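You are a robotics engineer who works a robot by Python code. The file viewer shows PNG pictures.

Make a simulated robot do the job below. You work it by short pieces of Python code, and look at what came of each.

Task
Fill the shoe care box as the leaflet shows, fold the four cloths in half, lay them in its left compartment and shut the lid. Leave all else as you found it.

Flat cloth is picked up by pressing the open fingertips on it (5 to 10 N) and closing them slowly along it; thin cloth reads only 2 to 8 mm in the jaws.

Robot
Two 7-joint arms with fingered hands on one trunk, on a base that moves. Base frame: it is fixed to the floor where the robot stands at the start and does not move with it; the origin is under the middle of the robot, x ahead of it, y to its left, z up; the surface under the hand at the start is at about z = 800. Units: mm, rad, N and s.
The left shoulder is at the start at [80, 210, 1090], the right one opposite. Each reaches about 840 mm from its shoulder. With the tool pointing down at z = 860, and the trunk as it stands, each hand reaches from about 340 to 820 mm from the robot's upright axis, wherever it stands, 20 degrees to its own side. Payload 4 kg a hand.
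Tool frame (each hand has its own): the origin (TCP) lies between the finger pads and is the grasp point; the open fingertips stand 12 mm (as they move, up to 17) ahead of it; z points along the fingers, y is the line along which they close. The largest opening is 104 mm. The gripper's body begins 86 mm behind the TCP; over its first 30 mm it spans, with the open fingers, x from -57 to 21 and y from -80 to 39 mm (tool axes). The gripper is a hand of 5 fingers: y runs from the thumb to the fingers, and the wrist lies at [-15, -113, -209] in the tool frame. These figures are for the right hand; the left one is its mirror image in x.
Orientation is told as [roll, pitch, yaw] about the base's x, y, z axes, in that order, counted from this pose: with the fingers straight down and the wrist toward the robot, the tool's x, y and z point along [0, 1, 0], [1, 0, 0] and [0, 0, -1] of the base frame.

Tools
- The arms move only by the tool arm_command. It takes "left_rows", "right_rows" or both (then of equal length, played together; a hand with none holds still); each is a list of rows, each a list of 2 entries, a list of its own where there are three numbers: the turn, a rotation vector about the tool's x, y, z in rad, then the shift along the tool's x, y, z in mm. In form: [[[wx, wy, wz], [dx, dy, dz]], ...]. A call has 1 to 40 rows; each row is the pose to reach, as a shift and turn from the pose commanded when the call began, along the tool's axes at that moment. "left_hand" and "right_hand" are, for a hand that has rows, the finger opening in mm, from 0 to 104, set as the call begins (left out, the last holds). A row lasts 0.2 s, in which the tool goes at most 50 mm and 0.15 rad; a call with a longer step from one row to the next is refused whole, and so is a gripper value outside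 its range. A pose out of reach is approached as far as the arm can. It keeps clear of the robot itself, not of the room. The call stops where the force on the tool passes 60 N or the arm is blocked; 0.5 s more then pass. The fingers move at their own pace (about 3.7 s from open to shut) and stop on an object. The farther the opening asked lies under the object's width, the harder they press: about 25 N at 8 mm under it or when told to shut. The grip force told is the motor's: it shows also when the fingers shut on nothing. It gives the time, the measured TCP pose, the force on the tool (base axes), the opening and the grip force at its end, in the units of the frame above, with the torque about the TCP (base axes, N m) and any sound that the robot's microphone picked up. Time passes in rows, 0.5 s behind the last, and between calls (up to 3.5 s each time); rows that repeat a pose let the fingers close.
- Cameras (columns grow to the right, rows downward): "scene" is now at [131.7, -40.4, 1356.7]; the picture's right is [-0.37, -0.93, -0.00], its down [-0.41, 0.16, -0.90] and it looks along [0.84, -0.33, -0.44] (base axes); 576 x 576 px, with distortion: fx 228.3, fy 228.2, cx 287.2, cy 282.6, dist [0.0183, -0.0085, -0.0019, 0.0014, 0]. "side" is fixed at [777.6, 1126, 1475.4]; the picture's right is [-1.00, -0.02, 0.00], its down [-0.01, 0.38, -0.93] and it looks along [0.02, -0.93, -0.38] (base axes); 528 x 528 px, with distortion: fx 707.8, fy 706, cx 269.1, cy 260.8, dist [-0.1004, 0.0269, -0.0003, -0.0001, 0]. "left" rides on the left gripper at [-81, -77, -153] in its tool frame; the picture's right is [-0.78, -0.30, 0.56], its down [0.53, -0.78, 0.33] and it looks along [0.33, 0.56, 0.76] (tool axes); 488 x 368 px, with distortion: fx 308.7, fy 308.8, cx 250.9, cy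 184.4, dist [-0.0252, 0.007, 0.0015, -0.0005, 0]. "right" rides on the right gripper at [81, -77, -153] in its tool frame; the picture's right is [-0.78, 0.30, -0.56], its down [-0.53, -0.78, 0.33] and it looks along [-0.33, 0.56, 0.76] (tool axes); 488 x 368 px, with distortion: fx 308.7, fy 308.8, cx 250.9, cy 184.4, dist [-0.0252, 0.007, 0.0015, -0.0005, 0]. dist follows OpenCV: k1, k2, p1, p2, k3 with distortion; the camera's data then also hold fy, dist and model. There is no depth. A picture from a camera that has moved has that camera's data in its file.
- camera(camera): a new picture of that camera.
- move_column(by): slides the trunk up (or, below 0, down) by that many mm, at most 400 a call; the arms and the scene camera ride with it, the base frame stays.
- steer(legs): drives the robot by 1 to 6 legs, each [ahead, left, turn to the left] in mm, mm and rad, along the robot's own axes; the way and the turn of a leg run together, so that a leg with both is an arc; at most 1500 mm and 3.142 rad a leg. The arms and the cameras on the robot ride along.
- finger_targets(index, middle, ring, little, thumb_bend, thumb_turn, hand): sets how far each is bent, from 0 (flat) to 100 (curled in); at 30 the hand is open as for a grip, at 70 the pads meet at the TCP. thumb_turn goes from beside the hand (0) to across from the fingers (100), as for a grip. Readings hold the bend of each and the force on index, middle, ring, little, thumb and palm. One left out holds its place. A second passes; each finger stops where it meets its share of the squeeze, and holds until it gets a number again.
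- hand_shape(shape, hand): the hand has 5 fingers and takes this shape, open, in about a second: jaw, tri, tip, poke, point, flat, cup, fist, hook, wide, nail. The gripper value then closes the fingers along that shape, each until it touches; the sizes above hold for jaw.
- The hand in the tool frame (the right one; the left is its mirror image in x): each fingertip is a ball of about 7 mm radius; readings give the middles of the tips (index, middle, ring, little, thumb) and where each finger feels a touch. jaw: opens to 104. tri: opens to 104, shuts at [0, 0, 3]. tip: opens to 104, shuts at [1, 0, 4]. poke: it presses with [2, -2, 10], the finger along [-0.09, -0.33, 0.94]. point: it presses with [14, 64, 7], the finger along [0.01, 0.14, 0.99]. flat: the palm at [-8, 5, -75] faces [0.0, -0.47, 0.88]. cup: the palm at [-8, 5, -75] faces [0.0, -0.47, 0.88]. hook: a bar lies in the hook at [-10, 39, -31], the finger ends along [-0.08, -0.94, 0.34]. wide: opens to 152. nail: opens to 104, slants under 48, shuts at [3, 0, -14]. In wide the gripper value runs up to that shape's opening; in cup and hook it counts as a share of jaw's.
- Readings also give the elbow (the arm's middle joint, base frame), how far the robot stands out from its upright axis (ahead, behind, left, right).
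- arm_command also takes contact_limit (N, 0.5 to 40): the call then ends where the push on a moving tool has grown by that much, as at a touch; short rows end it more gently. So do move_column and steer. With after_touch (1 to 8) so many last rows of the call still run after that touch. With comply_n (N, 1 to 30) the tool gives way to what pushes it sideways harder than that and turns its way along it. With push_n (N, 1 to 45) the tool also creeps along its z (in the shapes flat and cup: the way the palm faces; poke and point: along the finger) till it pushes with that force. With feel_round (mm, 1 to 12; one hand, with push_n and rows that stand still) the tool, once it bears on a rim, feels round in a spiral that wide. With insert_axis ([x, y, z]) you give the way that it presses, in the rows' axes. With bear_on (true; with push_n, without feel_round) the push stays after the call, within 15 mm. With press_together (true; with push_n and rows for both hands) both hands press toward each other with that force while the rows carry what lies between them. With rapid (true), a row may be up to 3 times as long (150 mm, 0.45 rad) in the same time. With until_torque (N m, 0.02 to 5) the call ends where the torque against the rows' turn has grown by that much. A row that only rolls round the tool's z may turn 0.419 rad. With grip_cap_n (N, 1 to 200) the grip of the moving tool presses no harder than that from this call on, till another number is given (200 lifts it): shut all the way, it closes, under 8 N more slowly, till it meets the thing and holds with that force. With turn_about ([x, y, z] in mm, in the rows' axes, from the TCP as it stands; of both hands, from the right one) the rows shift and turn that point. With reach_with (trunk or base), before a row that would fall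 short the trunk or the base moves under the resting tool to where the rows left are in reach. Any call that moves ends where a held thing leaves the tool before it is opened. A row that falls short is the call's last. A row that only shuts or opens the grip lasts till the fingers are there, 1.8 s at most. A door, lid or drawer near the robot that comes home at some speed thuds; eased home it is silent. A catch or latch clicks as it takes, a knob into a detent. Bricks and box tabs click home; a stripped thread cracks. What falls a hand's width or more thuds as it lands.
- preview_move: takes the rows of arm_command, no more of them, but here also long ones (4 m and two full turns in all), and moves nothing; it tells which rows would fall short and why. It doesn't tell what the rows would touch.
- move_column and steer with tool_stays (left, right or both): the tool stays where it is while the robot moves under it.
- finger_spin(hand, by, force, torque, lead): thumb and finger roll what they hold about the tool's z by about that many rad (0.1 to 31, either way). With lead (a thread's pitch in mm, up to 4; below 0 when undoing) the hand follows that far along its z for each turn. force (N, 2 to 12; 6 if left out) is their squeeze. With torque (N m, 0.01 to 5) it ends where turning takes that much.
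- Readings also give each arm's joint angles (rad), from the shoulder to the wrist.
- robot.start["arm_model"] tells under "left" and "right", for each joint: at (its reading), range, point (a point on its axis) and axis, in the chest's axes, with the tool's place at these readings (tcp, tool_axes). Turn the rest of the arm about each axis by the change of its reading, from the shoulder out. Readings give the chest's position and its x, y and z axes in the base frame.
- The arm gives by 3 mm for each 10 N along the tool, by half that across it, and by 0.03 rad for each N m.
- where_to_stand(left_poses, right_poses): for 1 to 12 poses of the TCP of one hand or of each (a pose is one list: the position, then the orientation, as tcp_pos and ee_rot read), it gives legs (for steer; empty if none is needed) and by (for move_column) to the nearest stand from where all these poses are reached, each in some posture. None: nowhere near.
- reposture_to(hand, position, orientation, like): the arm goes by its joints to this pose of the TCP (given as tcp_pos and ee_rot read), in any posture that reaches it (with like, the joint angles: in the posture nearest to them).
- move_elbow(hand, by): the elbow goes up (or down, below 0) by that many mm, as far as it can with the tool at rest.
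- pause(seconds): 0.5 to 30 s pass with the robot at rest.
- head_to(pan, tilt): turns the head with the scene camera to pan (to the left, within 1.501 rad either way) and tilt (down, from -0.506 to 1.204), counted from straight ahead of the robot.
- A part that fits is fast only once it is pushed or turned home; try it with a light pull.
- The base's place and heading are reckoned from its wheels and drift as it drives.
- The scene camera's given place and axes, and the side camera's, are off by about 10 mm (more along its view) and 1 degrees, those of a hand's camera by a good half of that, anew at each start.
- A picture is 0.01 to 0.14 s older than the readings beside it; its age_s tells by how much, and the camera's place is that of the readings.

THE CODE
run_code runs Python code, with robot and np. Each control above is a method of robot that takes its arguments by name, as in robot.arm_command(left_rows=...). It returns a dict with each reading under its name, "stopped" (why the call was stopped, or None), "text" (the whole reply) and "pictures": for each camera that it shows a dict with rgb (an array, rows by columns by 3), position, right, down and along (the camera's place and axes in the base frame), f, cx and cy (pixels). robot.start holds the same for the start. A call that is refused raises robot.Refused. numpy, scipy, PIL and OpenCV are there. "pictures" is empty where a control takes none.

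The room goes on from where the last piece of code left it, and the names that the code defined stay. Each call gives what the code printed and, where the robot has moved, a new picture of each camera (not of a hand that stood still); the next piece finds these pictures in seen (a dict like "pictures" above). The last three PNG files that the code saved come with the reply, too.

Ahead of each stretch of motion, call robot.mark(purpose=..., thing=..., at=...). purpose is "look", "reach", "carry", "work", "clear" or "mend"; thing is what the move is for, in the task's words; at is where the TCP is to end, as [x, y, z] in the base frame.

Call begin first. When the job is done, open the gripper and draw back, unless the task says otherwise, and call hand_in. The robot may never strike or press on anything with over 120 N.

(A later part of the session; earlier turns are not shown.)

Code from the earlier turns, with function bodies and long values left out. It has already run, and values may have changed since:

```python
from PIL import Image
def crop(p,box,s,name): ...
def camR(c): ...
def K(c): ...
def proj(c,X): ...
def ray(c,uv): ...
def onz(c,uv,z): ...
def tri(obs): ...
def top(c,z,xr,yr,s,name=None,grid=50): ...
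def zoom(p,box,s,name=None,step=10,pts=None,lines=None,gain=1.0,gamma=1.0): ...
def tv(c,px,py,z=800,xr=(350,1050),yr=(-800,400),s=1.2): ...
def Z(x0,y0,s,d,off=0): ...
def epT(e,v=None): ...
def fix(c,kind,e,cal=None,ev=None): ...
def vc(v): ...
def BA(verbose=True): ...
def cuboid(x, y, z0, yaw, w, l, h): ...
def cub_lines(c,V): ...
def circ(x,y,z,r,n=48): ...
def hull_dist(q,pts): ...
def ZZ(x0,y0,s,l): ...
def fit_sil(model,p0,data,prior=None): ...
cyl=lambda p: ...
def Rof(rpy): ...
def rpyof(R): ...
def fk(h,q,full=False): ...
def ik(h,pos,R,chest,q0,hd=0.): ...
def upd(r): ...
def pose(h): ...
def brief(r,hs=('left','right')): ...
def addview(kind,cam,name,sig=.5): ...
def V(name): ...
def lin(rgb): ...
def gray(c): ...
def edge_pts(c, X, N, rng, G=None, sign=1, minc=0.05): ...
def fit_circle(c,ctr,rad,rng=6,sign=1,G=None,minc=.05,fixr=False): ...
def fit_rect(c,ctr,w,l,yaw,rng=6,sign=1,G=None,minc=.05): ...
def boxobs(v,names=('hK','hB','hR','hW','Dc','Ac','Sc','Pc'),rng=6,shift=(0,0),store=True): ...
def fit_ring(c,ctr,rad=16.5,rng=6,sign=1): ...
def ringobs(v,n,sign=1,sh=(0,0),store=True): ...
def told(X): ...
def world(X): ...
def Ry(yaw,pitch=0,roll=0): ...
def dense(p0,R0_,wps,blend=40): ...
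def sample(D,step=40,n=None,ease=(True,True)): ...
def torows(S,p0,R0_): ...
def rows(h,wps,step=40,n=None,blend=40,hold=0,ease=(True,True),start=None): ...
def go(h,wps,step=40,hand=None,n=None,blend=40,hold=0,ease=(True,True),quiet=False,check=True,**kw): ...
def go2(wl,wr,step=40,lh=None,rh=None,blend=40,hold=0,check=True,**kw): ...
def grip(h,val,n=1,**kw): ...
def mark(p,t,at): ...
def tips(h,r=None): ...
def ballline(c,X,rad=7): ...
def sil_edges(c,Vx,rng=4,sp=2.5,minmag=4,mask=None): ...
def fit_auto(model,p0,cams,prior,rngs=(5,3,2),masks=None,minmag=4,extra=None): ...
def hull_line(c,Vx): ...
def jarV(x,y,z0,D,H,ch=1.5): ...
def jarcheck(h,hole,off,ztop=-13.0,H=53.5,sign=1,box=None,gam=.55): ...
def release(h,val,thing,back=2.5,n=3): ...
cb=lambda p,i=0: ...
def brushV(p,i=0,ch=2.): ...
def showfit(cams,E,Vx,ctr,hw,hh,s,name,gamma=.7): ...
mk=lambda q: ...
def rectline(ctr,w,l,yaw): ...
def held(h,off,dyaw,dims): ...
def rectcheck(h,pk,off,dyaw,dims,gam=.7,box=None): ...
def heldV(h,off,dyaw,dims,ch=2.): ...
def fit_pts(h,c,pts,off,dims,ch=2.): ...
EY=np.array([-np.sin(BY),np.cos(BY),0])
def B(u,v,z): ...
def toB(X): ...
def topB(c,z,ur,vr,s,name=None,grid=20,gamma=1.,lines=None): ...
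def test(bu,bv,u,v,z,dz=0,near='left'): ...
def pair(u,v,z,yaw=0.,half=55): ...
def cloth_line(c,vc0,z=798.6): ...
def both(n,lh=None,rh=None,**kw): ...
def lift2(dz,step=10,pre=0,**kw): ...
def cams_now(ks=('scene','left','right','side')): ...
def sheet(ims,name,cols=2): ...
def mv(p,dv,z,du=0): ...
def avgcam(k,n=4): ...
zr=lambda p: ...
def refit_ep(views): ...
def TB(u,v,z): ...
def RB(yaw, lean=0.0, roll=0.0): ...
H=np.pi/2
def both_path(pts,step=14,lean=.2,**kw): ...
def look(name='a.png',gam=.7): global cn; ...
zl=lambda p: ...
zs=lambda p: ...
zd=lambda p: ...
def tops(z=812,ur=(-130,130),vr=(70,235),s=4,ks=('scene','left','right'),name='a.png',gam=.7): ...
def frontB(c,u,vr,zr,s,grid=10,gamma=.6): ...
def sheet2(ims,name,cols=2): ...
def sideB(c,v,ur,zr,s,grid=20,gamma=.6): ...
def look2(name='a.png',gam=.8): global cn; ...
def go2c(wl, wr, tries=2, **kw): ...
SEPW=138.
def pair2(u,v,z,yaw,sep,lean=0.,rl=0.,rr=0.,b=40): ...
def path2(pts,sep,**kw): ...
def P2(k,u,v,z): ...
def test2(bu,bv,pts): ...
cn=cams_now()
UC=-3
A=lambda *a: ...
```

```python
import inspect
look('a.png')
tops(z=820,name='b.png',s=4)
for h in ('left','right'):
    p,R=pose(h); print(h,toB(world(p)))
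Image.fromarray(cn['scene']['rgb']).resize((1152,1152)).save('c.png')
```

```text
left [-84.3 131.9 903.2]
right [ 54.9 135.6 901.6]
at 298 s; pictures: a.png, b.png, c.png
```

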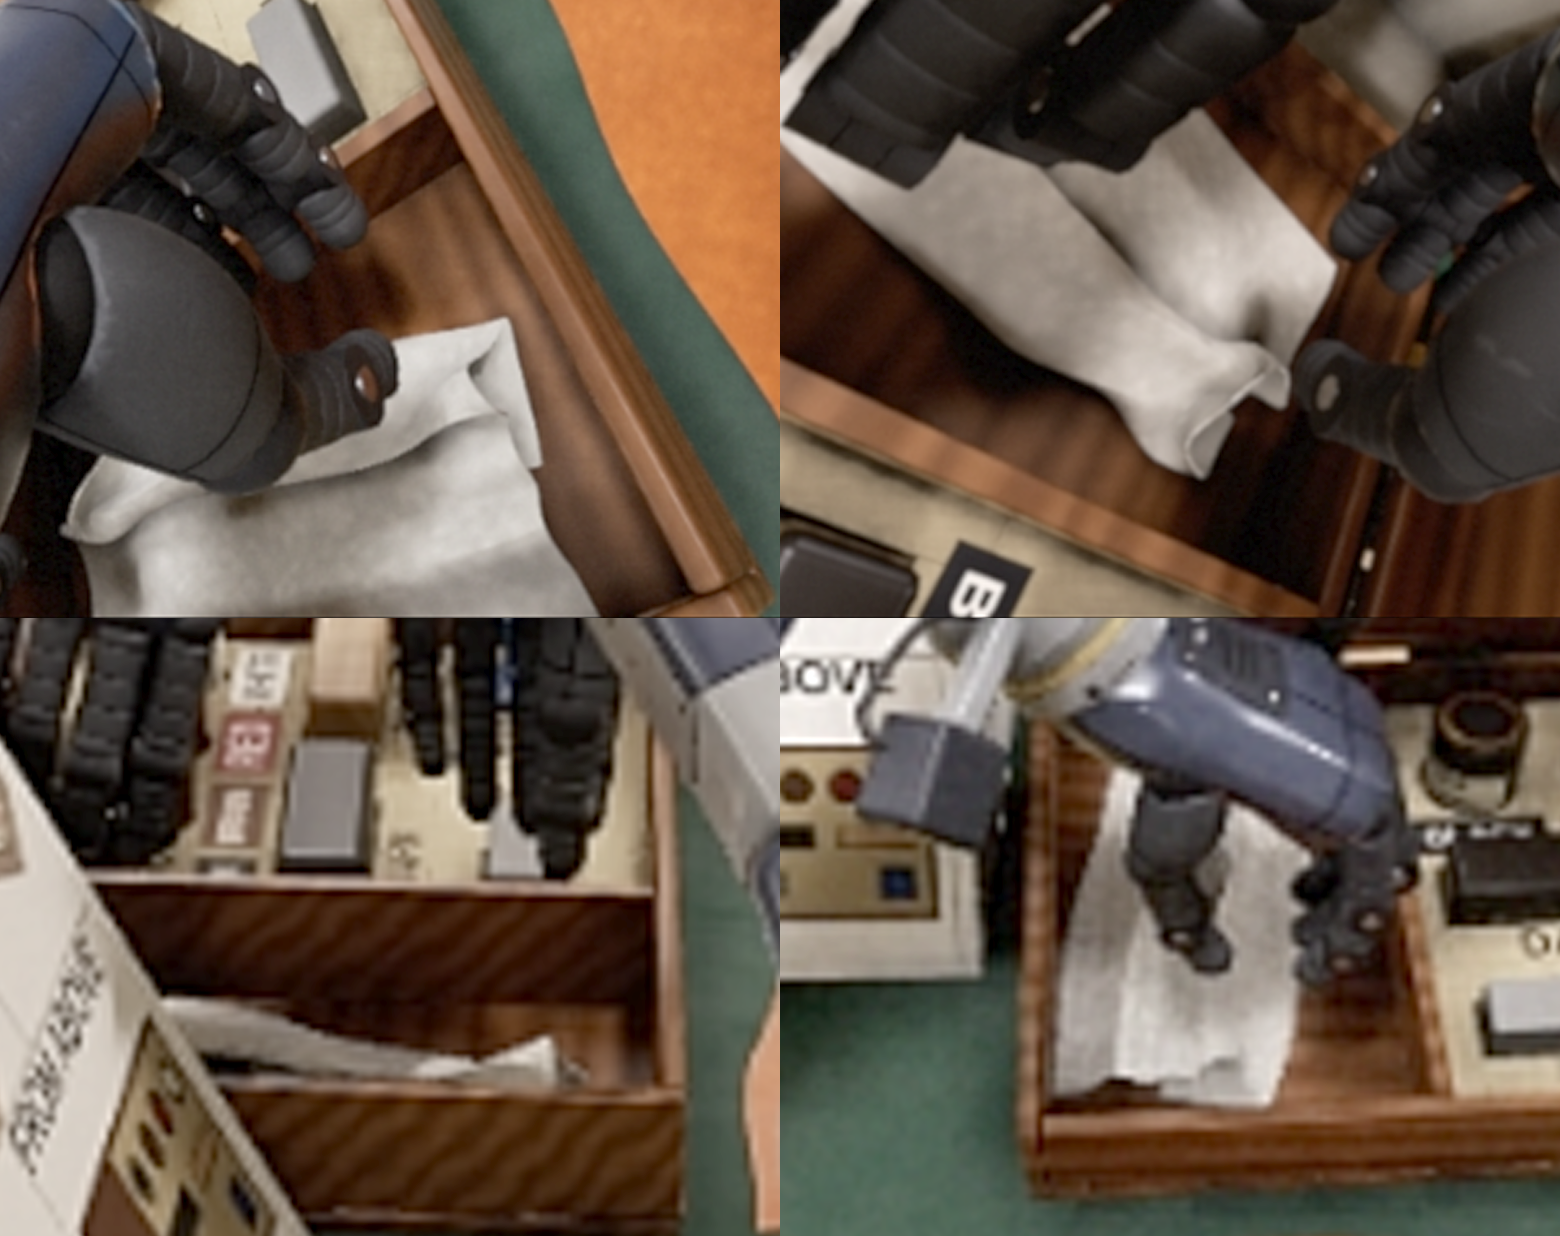

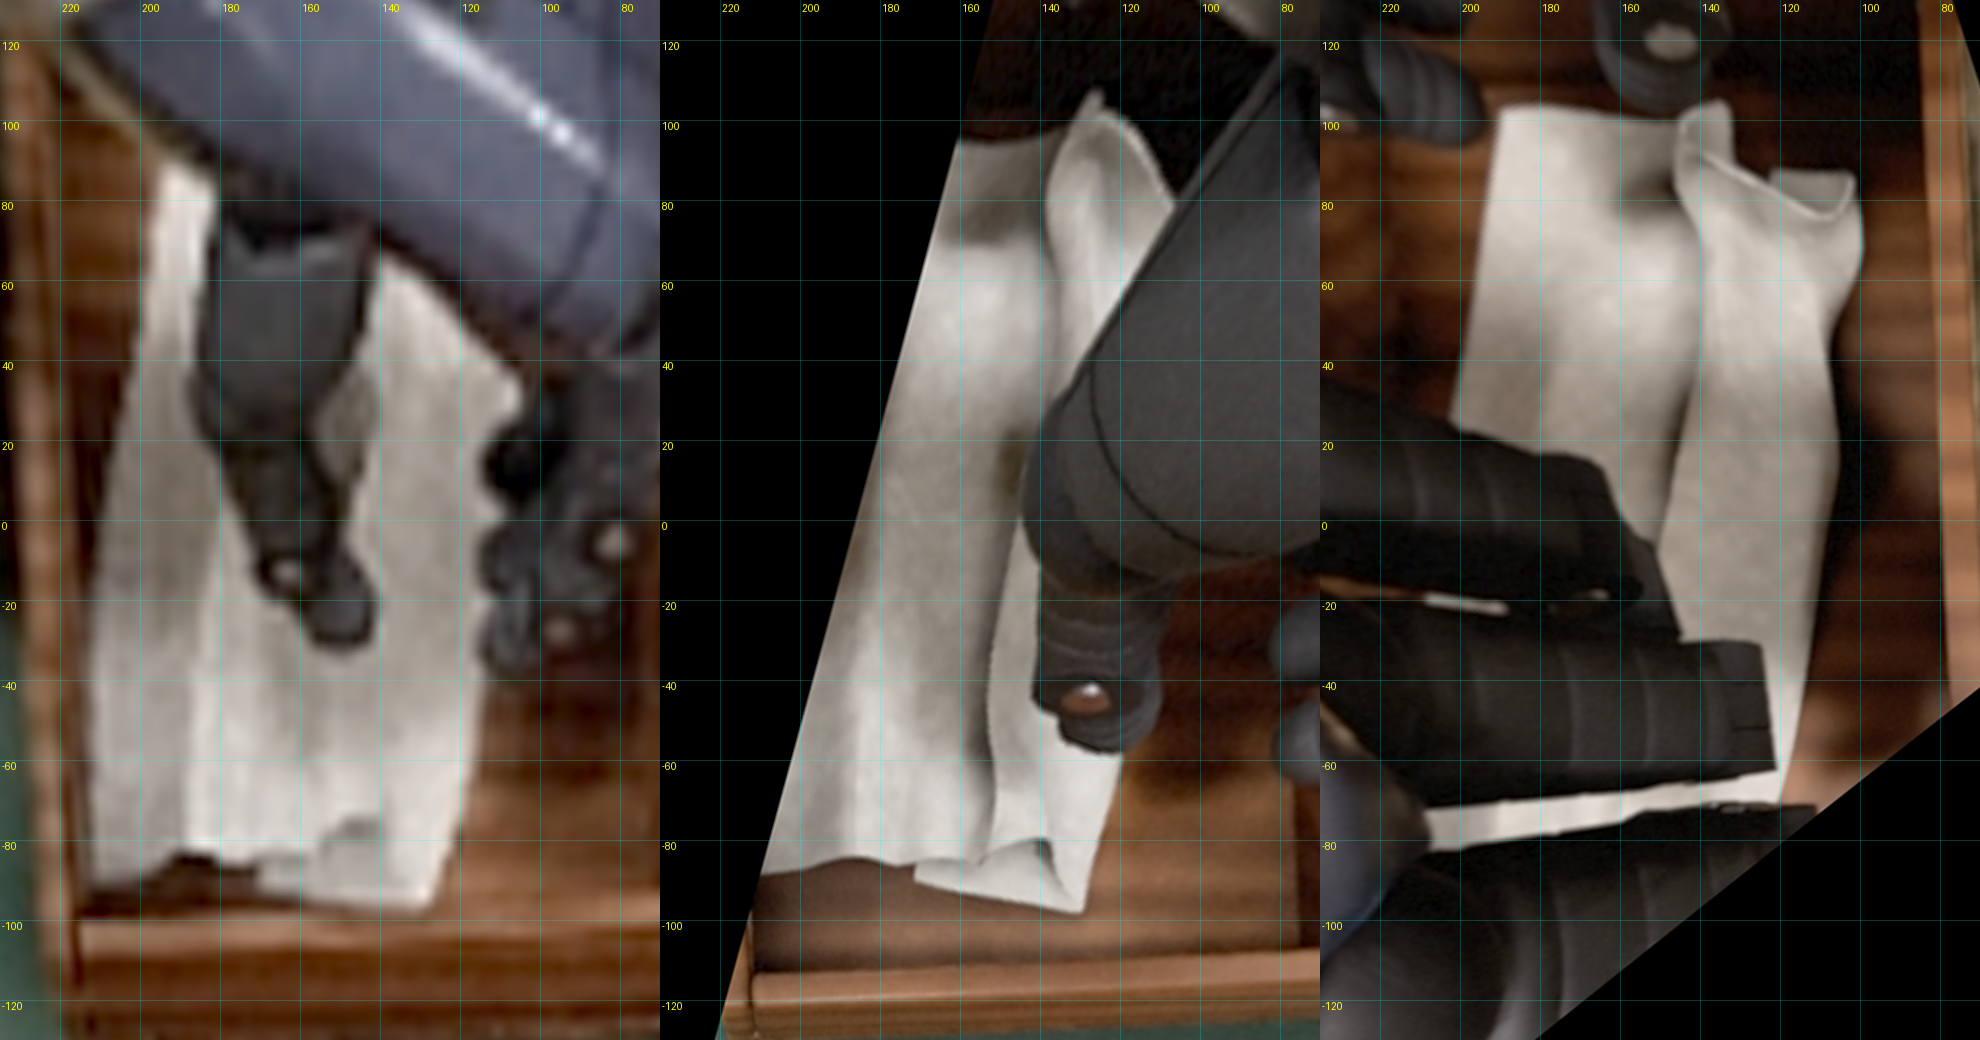

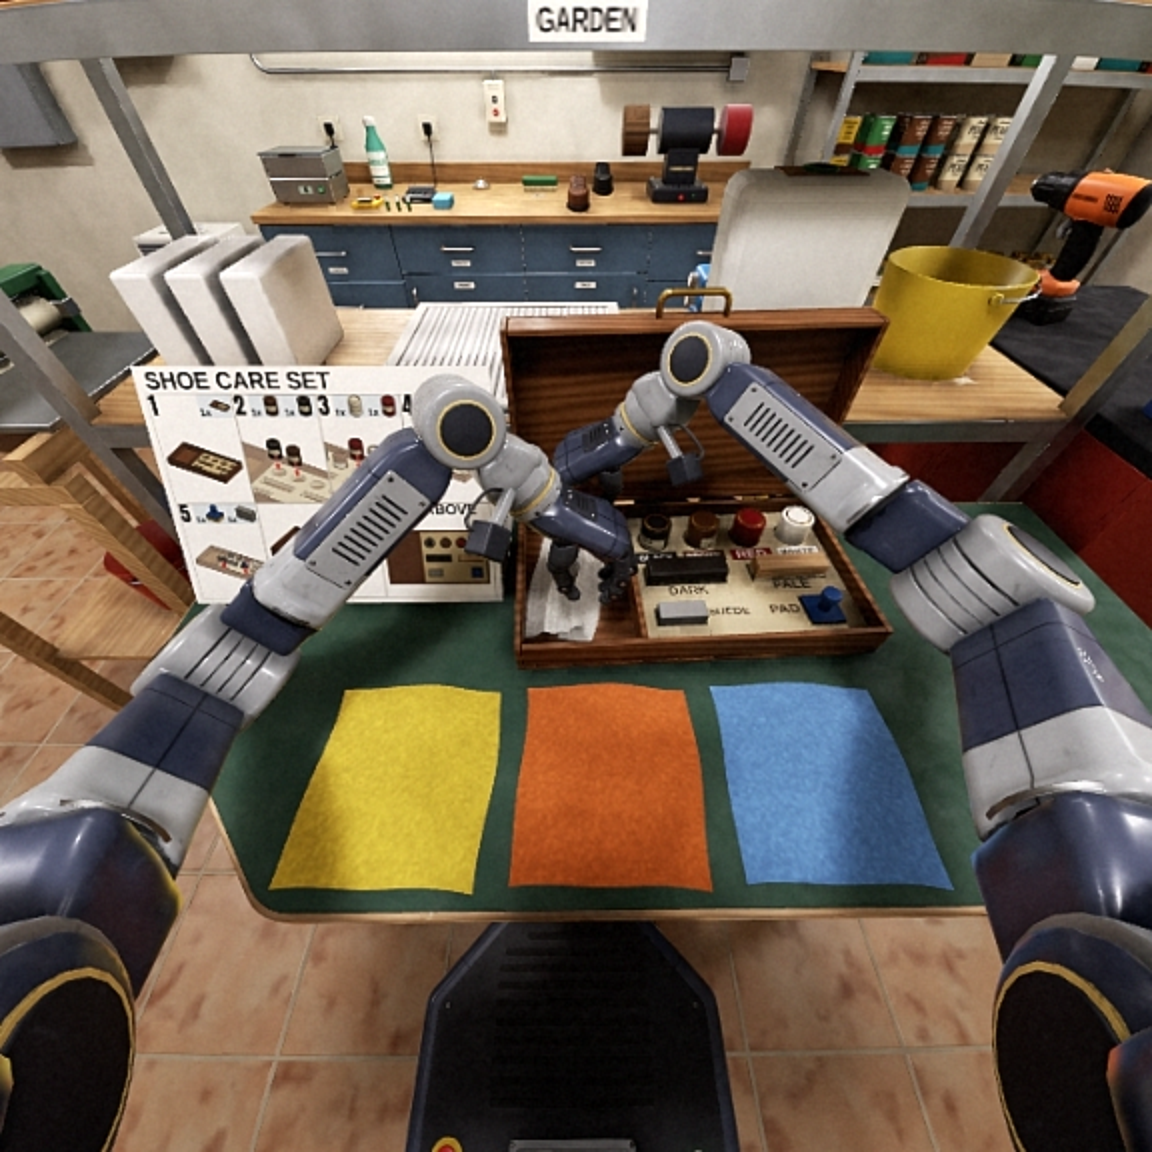

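```python
mark('mend','white cloth',B(-68,146,827))
r=go2([(TB(-70,145,860),RB(-H)),(TB(-68,147,827),RB(-H))],[(TB(60,132,862),RB(H,0.2)),(TB(62,132,833),RB(H,0.2))],step=18,lh=30,rh=30,contact_limit=8)
look('a.png')
for h in ('left','right'):
    p,R=pose(h); print(h,toB(world(p)))
```

```text
rows 7
t 301.2 stopped None base [276.9, -165.4, -0.099] chest [277.8, -164.9, 1094.9]
  left [740.3, -215.9, 825.9] [0.002, -0.005, -1.651] F [0.1, -0.5, 1.2] T [0.05, -0.1, -0.14] open 30.2 grip 0.0 jaw ff [0.1, 0.1, 0.0, 0.0, 0.0, 0.0]
    tips [[-4.8, 22.3, 4.1], [10.8, 21.5, 4.1], [28.2, 23.3, -0.6], [42.5, 24.3, -11.7], [-0.6, -22.8, 2.9]] q [0.368, 0.958, -1.03, 1.478, 1.288, -1.454, -0.71] elb [599.0, 119.0, 914.0]
  right [869.0, -241.2, 832.8] [-0.202, 0.003, 1.49] F [-1.1, -0.2, 2.9] T [-0.28, -0.12, 0.15] open 28.6 grip 0.1 jaw ff [0.0, 0.1, 0.1, 0.1, 0.0, 0.0]
    tips [[6.0, 21.1, 3.7], [-11.5, 22.3, 4.1], [-27.7, 21.8, -0.1], [-43.4, 23.5, -12.5], [0.2, -23.1, 3.3]] q [0.344, 1.257, -1.223, 1.056, 1.564, -1.189, -1.084] elb [583.0, -517.0, 996.0]
  > left joints allow a turn about the tool's z of: [1.571, -1.92]
  > right joints allow a turn about the tool's z of: [1.745, -1.047]
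left [-67.9 146.7 825.9]
right [ 62.4 132.3 832.8]
at 301 s; pictures: scene, right, left, side, a.png
```

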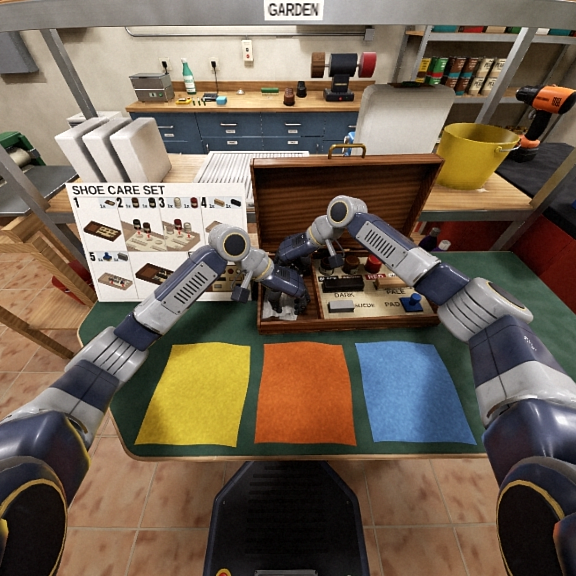

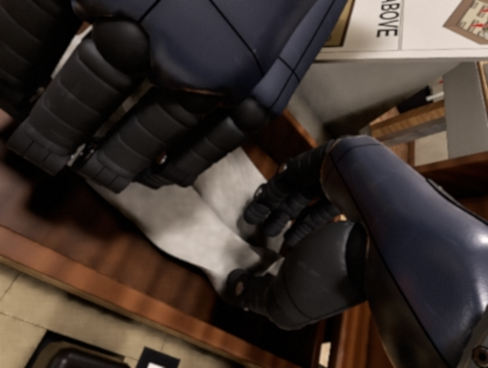

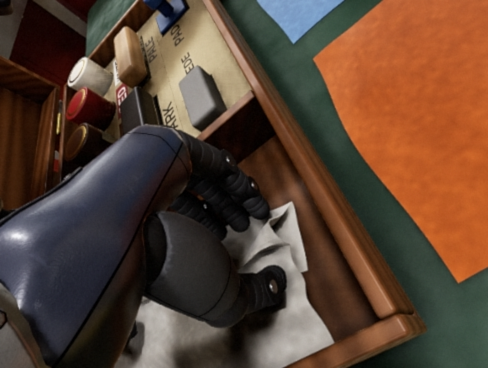

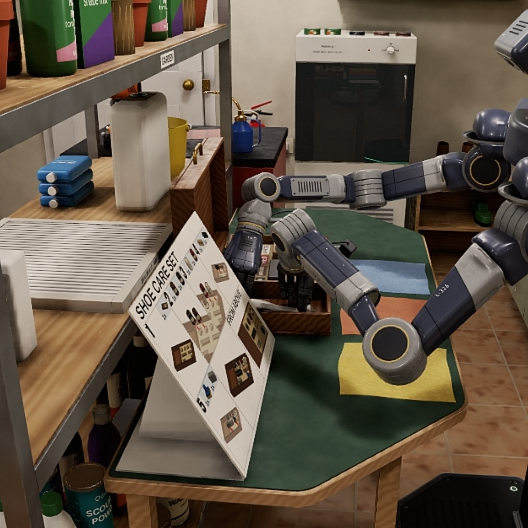

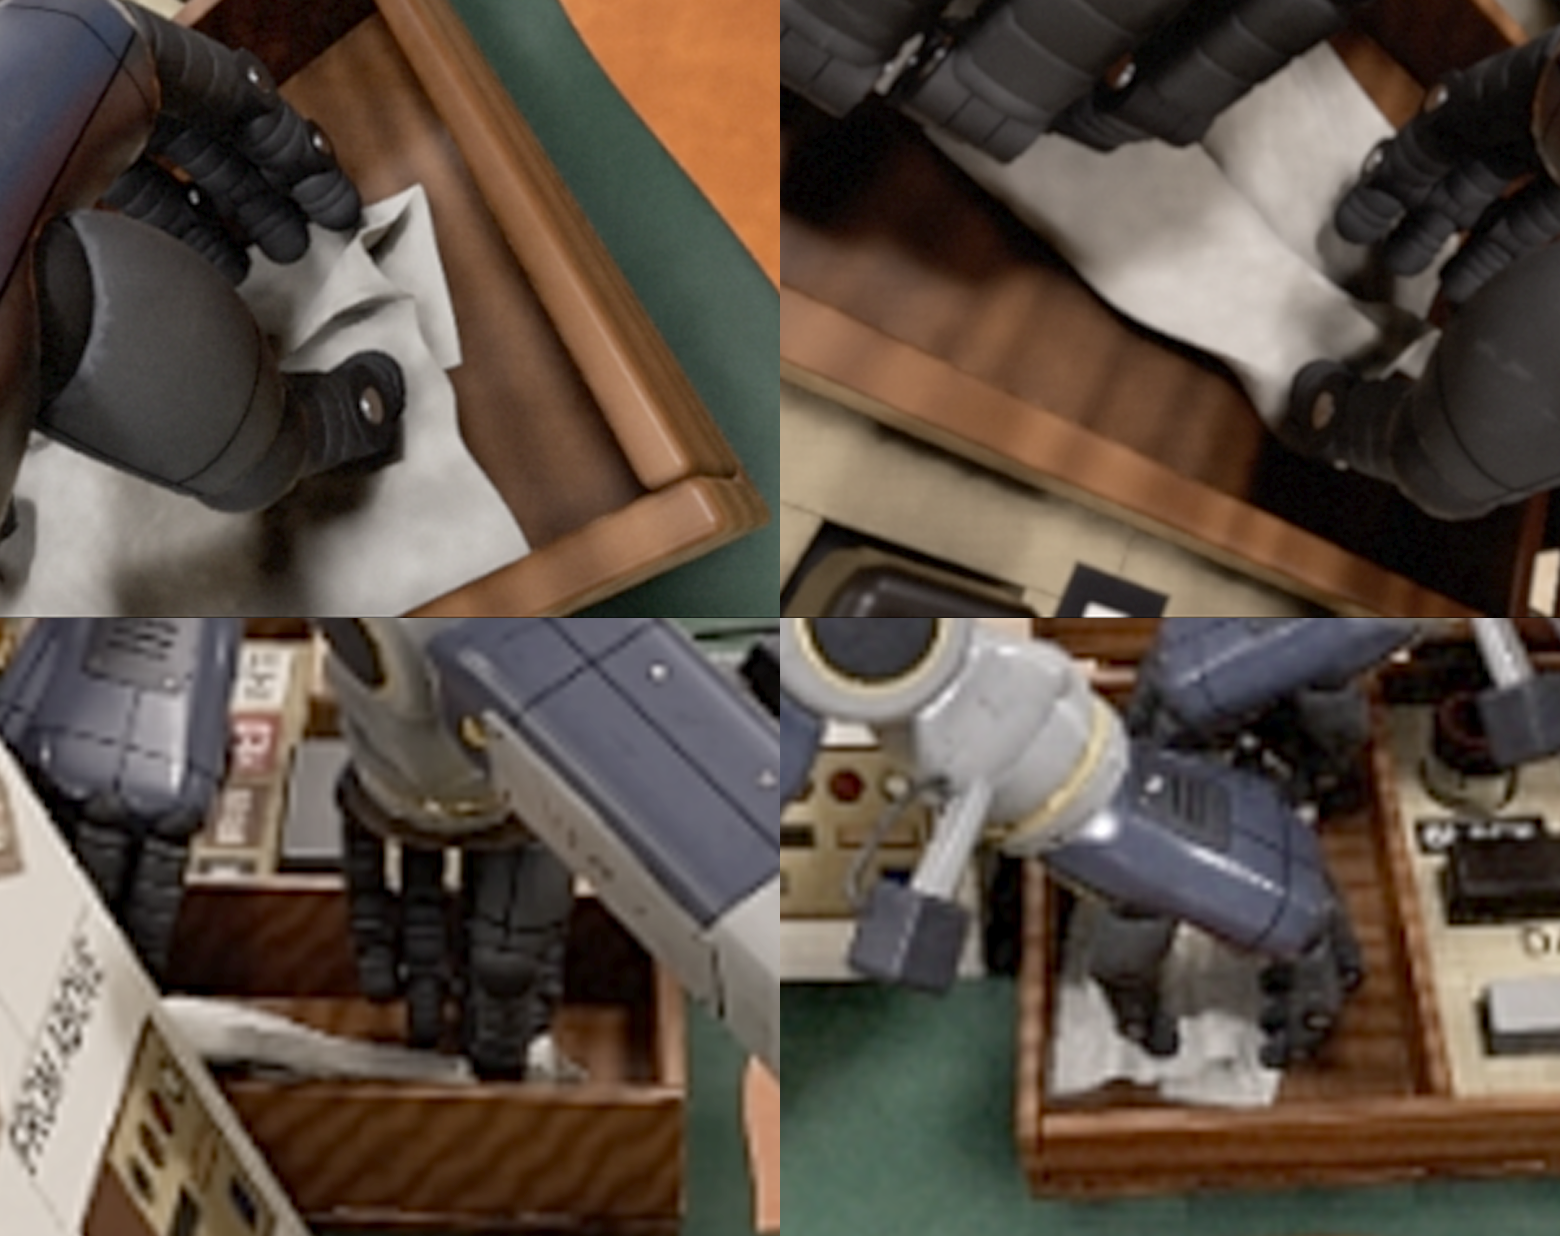

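```python
r=both(7,lh=0,rh=0,grip_cap_n=20)
r=lift2(28,7)
look('a.png')
```

```text
t 304.3 stopped None base [276.9, -165.4, -0.099] chest [277.8, -164.8, 1094.9]
  left [740.4, -215.9, 826.1] [0.002, -0.005, -1.651] F [0.1, -0.8, 1.8] T [0.06, -0.11, -0.13] open 0.0 grip 20.2 jaw ff [0.1, 0.1, 0.1, 0.1, 0.0, 0.0]
    tips [[-6.1, 4.0, 4.8], [11.9, 1.1, 4.9], [28.1, 0.0, -0.1], [40.8, 2.2, -12.0], [0.1, -6.3, 3.7]] q [0.368, 0.958, -1.03, 1.478, 1.288, -1.454, -0.71] elb [599.0, 119.0, 914.0]
  right [868.9, -241.2, 833.2] [-0.202, 0.003, 1.49] F [-1.2, 0.1, 3.7] T [-0.32, -0.04, 0.13] open 0.0 grip 20.7 jaw ff [0.0, 0.1, 0.0, 0.1, 0.0, 0.0]
    tips [[5.3, 1.8, 3.9], [-11.8, -2.3, 3.1], [-26.9, 0.2, 1.0], [-43.0, 1.5, -12.7], [-1.9, -1.4, 2.6]] q [0.344, 1.257, -1.223, 1.056, 1.564, -1.189, -1.084] elb [583.0, -518.0, 996.0]
  > left joints allow a turn about the tool's z of: [1.571, -1.92]
  > right joints allow a turn about the tool's z of: [1.745, -1.047]
t 305.7 stopped None base [276.9, -165.4, -0.099] chest [277.8, -164.8, 1094.7]
  left [740.5, -216.1, 854.0] [0.002, -0.005, -1.653] F [-0.7, 0.2, -1.3] T [-0.16, -0.18, -0.12] open 0.0 grip 19.8 jaw ff [0.1, 0.1, 0.1, 0.1, 0.0, 0.1]
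    tips [[-6.1, 4.0, 4.8], [11.9, 1.1, 4.9], [28.1, 0.0, -0.1], [40.8, 2.2, -12.0], [0.1, -6.3, 3.7]] q [0.351, 1.012, -0.991, 1.492, 1.319, -1.499, -0.665] elb [609.0, 117.0, 927.0]
  right [863.0, -240.5, 860.3] [-0.202, 0.003, 1.49] F [-0.1, 0.2, 1.0] T [-0.04, -0.07, 0.07] open 0.0 grip 6.2 jaw ff [0.0, 0.0, 0.1, 0.1, 0.0, 0.0]
    tips [[5.4, 6.0, 5.4], [-11.1, -0.6, 2.5], [-26.8, 2.3, -0.4], [-42.6, 5.0, -12.1], [0.2, -4.1, 2.7]] q [0.361, 1.307, -1.222, 1.103, 1.59, -1.218, -1.03] elb [585.0, -524.0, 1010.0]
  > left joints allow a turn about the tool's z of: [1.571, -3.142]
  > right joints allow a turn about the tool's z of: [1.745, -1.047]
at 307 s; pictures: scene, right, left, side, a.png
```

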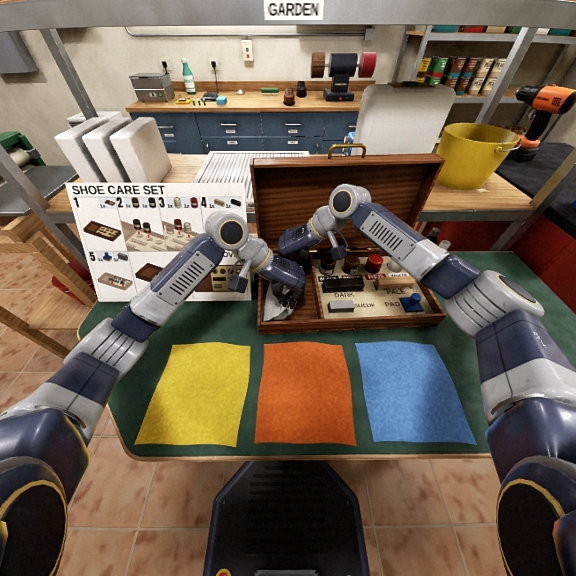

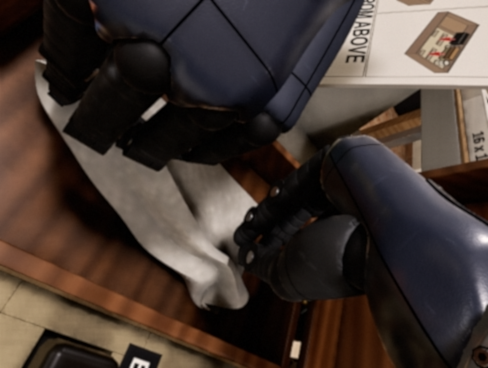

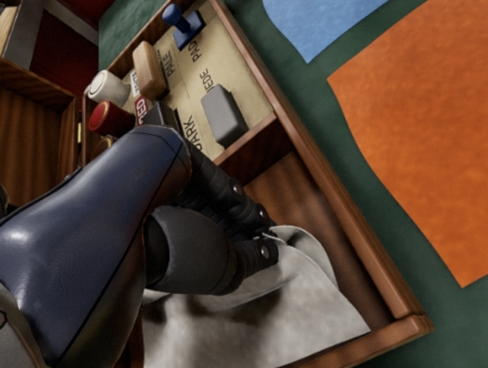

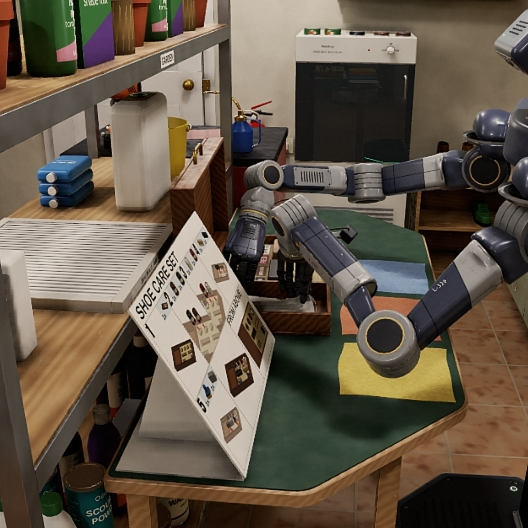

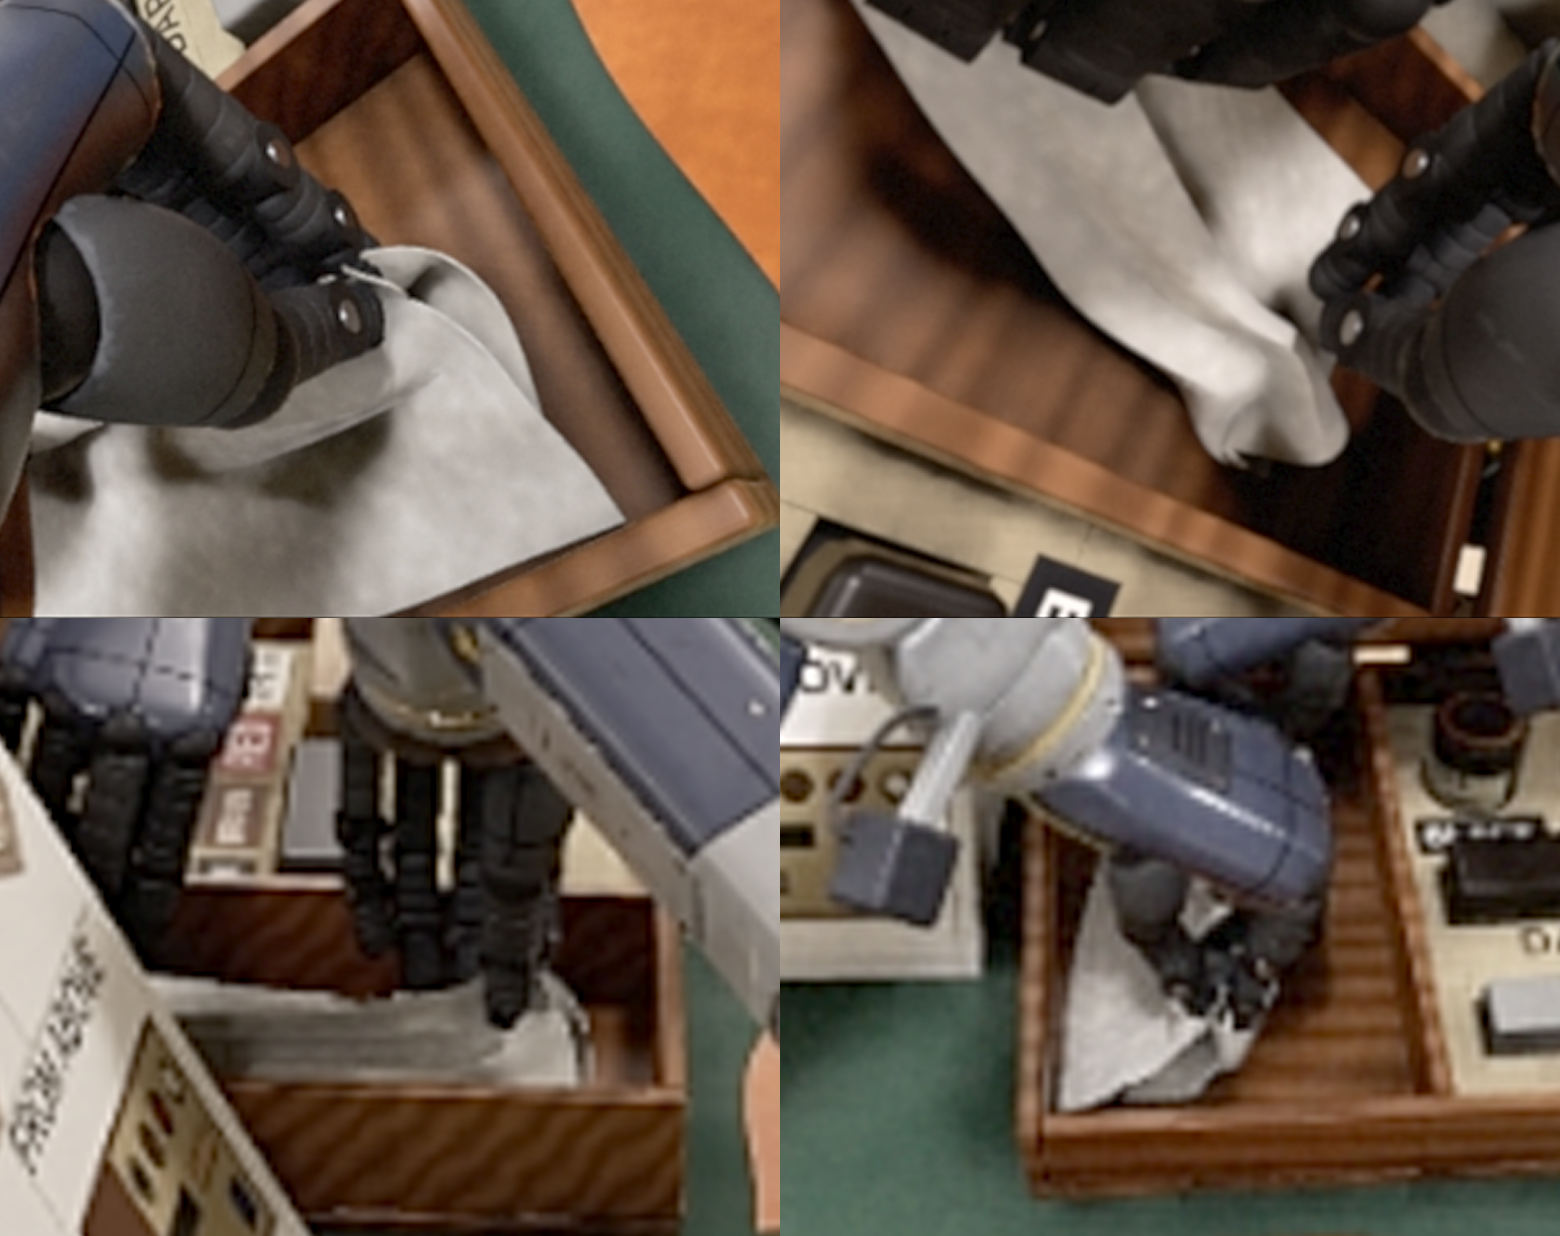

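```python
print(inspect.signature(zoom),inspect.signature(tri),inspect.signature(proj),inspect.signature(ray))
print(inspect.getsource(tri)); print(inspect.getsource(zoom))
sheet2([zoom(cn['right'],(150,190,290,330),7,step=10,gamma=.7),zoom(cn['left'],(120,250,240,368),8,step=10,gamma=.7),zoom(cn['side'],(230,275,330,325),9,step=10,gamma=.7),zoom(cn['scene'],(255,265,315,325),12,step=10,gamma=.7)],'a.png')
for h in ('left','right'):
    p,R=pose(h); print(h,toB(world(p)))
```

```text
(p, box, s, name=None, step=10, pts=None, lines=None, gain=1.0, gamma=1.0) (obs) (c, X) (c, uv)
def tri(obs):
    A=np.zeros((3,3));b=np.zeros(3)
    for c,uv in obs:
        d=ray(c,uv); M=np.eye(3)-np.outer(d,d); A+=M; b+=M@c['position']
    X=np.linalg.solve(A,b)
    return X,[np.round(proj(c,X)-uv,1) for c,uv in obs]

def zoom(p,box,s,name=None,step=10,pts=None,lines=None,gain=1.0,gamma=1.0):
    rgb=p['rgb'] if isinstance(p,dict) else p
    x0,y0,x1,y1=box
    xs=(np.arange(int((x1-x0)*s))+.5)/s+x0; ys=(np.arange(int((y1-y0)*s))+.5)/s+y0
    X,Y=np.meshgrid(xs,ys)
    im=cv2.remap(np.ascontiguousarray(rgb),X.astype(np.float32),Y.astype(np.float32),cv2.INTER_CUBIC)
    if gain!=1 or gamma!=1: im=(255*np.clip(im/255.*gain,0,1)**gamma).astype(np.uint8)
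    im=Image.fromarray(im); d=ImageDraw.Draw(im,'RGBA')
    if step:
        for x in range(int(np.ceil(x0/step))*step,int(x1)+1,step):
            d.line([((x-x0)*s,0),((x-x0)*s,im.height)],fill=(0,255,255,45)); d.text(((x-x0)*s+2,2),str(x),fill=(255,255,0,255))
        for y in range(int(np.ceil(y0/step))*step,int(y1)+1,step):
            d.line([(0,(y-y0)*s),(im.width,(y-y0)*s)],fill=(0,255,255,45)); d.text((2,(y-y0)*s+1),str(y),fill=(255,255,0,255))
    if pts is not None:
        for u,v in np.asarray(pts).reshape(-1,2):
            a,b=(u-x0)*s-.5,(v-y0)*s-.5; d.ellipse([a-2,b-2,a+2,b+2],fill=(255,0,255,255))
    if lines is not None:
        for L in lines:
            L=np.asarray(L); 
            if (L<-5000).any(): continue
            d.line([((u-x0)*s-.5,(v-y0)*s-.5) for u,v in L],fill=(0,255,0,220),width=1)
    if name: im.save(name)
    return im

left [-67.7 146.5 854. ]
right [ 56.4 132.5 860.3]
at 307 s; pictures: a.png
```

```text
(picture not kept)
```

```python
def along_ray(c,uv,zs):
    d=ray(c,uv); return [c['position']+d*(z-c['position'][2])/d[2] for z in zs]
sil=np.array([(247,294.3),(255,294.8),(265,296),(275,297.5),(282,298),(290,297.3),(298,296)])
for uv in [(165,160),(180,190),(188,208),(197,222),(207,238),(215,248),(229,257),(248,295),(235,308),(202,305),(185,282),(150,255)]:
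    out=[]
    for z,X in zip(range(815,856,5),along_ray(cn['right'],np.array(uv,float),range(815,856,5))):
        s=proj(cn['side'],X); l=proj(cn['left'],X)
        out.append((z,np.round(toB(X)[:2]).tolist(),np.round(s,1).tolist(),np.round(l).tolist()))
    print(uv)
    for o in out[::2]: print('    ',o)
tops(z=838,name='b.png',s=4)
```

```text
(165, 160)
     (815, [-7.0, 169.0], [273.9, 315.3], [229.0, 320.0])
     (825, [-10.0, 163.0], [275.6, 309.7], [221.0, 309.0])
     (835, [-13.0, 157.0], [277.3, 304.2], [213.0, 298.0])
     (845, [-16.0, 150.0], [279.0, 298.6], [204.0, 287.0])
     (855, [-19.0, 144.0], [280.7, 293.0], [195.0, 275.0])
(180, 190)
     (815, [13.0, 158.0], [264.7, 312.5], [206.0, 315.0])
     (825, [9.0, 152.0], [266.9, 307.1], [199.0, 305.0])
     (835, [5.0, 147.0], [269.1, 301.7], [192.0, 295.0])
     (845, [1.0, 141.0], [271.3, 296.3], [184.0, 284.0])
     (855, [-3.0, 135.0], [273.5, 290.9], [176.0, 273.0])
(188, 208)
     (815, [25.0, 151.0], [259.5, 310.6], [193.0, 311.0])
     (825, [20.0, 145.0], [262.0, 305.4], [187.0, 302.0])
     (835, [16.0, 140.0], [264.5, 300.1], [180.0, 292.0])
     (845, [11.0, 135.0], [266.9, 294.9], [174.0, 282.0])
     (855, [6.0, 130.0], [269.4, 289.6], [166.0, 271.0])
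(197, 222)
     (815, [36.0, 146.0], [254.4, 309.4], [182.0, 311.0])
     (825, [31.0, 141.0], [257.2, 304.3], [177.0, 302.0])
     (835, [26.0, 136.0], [259.9, 299.1], [171.0, 293.0])
     (845, [21.0, 131.0], [262.7, 293.9], [164.0, 282.0])
     (855, [15.0, 126.0], [265.4, 288.7], [158.0, 272.0])
(207, 238)
     (815, [49.0, 141.0], [248.6, 308.0], [170.0, 311.0])
     (825, [43.0, 136.0], [251.7, 302.9], [165.0, 302.0])
     (835, [37.0, 131.0], [254.7, 297.9], [160.0, 293.0])
     (845, [32.0, 127.0], [257.8, 292.8], [154.0, 283.0])
     (855, [26.0, 122.0], [260.8, 287.7], [148.0, 272.0])
(215, 248)
     (815, [59.0, 138.0], [244.2, 307.2], [162.0, 312.0])
     (825, [53.0, 133.0], [247.5, 302.2], [157.0, 303.0])
     (835, [46.0, 129.0], [250.8, 297.2], [152.0, 294.0])
     (845, [40.0, 124.0], [254.1, 292.2], [147.0, 284.0])
     (855, [33.0, 120.0], [257.4, 287.1], [141.0, 274.0])
(229, 257)
     (815, [74.0, 139.0], [237.2, 307.1], [151.0, 320.0])
     (825, [67.0, 134.0], [240.9, 302.0], [147.0, 311.0])
     (835, [59.0, 130.0], [244.5, 297.0], [142.0, 301.0])
     (845, [52.0, 125.0], [248.2, 292.0], [137.0, 292.0])
     (855, [45.0, 120.0], [251.9, 287.0], [131.0, 281.0])
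(248, 295)
     (815, [104.0, 122.0], [224.3, 303.0], [128.0, 314.0])
     (825, [95.0, 119.0], [228.6, 298.3], [124.0, 306.0])
     (835, [87.0, 115.0], [233.0, 293.6], [121.0, 297.0])
     (845, [78.0, 111.0], [237.3, 288.8], [117.0, 288.0])
     (855, [69.0, 108.0], [241.6, 284.0], [112.0, 278.0])
(235, 308)
     (815, [96.0, 109.0], [229.2, 300.5], [132.0, 296.0])
     (825, [88.0, 106.0], [233.2, 295.9], [129.0, 289.0])
     (835, [79.0, 103.0], [237.2, 291.4], [125.0, 281.0])
     (845, [71.0, 100.0], [241.3, 286.8], [121.0, 272.0])
     (855, [62.0, 97.0], [245.3, 282.1], [116.0, 263.0])
(202, 305)
     (815, [67.0, 99.0], [243.0, 299.2], [151.0, 273.0])
     (825, [61.0, 96.0], [246.3, 294.7], [147.0, 266.0])
     (835, [54.0, 94.0], [249.5, 290.2], [143.0, 259.0])
     (845, [47.0, 92.0], [252.8, 285.7], [138.0, 251.0])
     (855, [40.0, 89.0], [256.1, 281.2], [133.0, 242.0])
(185, 282)
     (815, [48.0, 106.0], [251.6, 301.0], [166.0, 272.0])
     (825, [42.0, 103.0], [254.4, 296.4], [162.0, 264.0])
     (835, [36.0, 100.0], [257.2, 291.8], [157.0, 257.0])
     (845, [30.0, 98.0], [260.1, 287.2], [151.0, 248.0])
     (855, [24.0, 95.0], [262.9, 282.5], [146.0, 240.0])
(150, 255)
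     (815, [17.0, 109.0], [265.7, 302.3], [191.0, 259.0])
     (825, [13.0, 106.0], [267.8, 297.6], [185.0, 252.0])
     (835, [8.0, 103.0], [269.8, 292.9], [179.0, 244.0])
     (845, [4.0, 100.0], [271.9, 288.2], [173.0, 236.0])
     (855, [0.0, 97.0], [274.0, 283.5], [166.0, 227.0])
at 307 s; pictures: b.png
```

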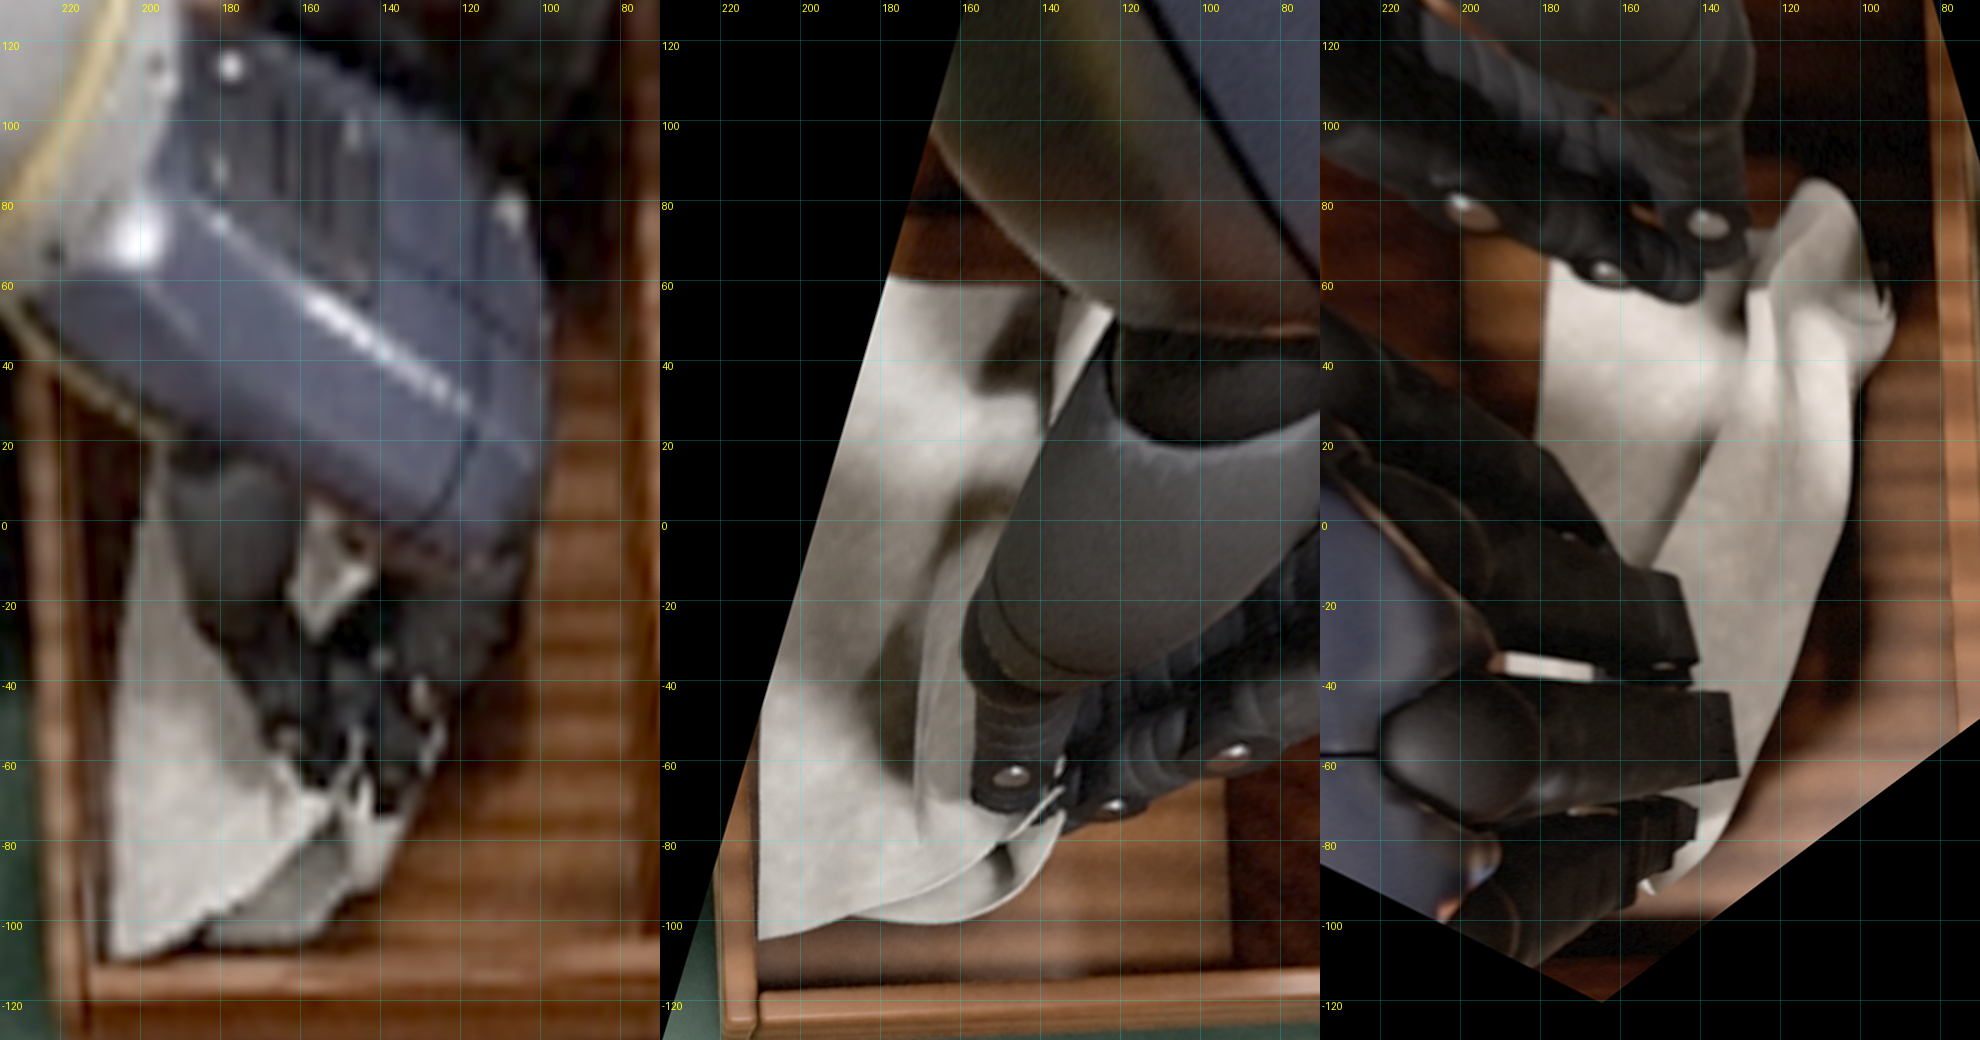

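```python
mark('mend','white cloth',B(53,126,826))
r=go('right',[(TB(54,128,858),RB(H,0.18)),(TB(53,126,826),RB(H,0.15))],n=8,hand=28,contact_limit=8)
look('a.png')
print(toB(world(pose('right')[0])))
```

```text
rows 8
t 309.4 stopped None base [276.9, -165.4, -0.099] chest [277.9, -164.9, 1094.7]
  right [859.9, -246.5, 826.4] [-0.154, 0.002, 1.483] F [-0.3, -2.0, 2.0] T [0.16, 0.05, 0.26] open 27.6 grip 0.2 jaw ff [0.0, 0.1, 0.0, 0.0, 0.1, 0.0]
    tips [[6.5, 21.0, 3.2], [-10.4, 21.5, 4.5], [-27.6, 21.3, 0.1], [-42.7, 23.8, -11.1], [0.2, -23.4, 3.3]] q [0.358, 1.248, -1.227, 1.052, 1.587, -1.216, -1.075] elb [581.0, -520.0, 993.0]
  > right joints allow a turn about the tool's z of: [1.396, -1.047]
[ 53.8 126.2 826.4]
at 309 s; pictures: scene, right, side, a.png
```

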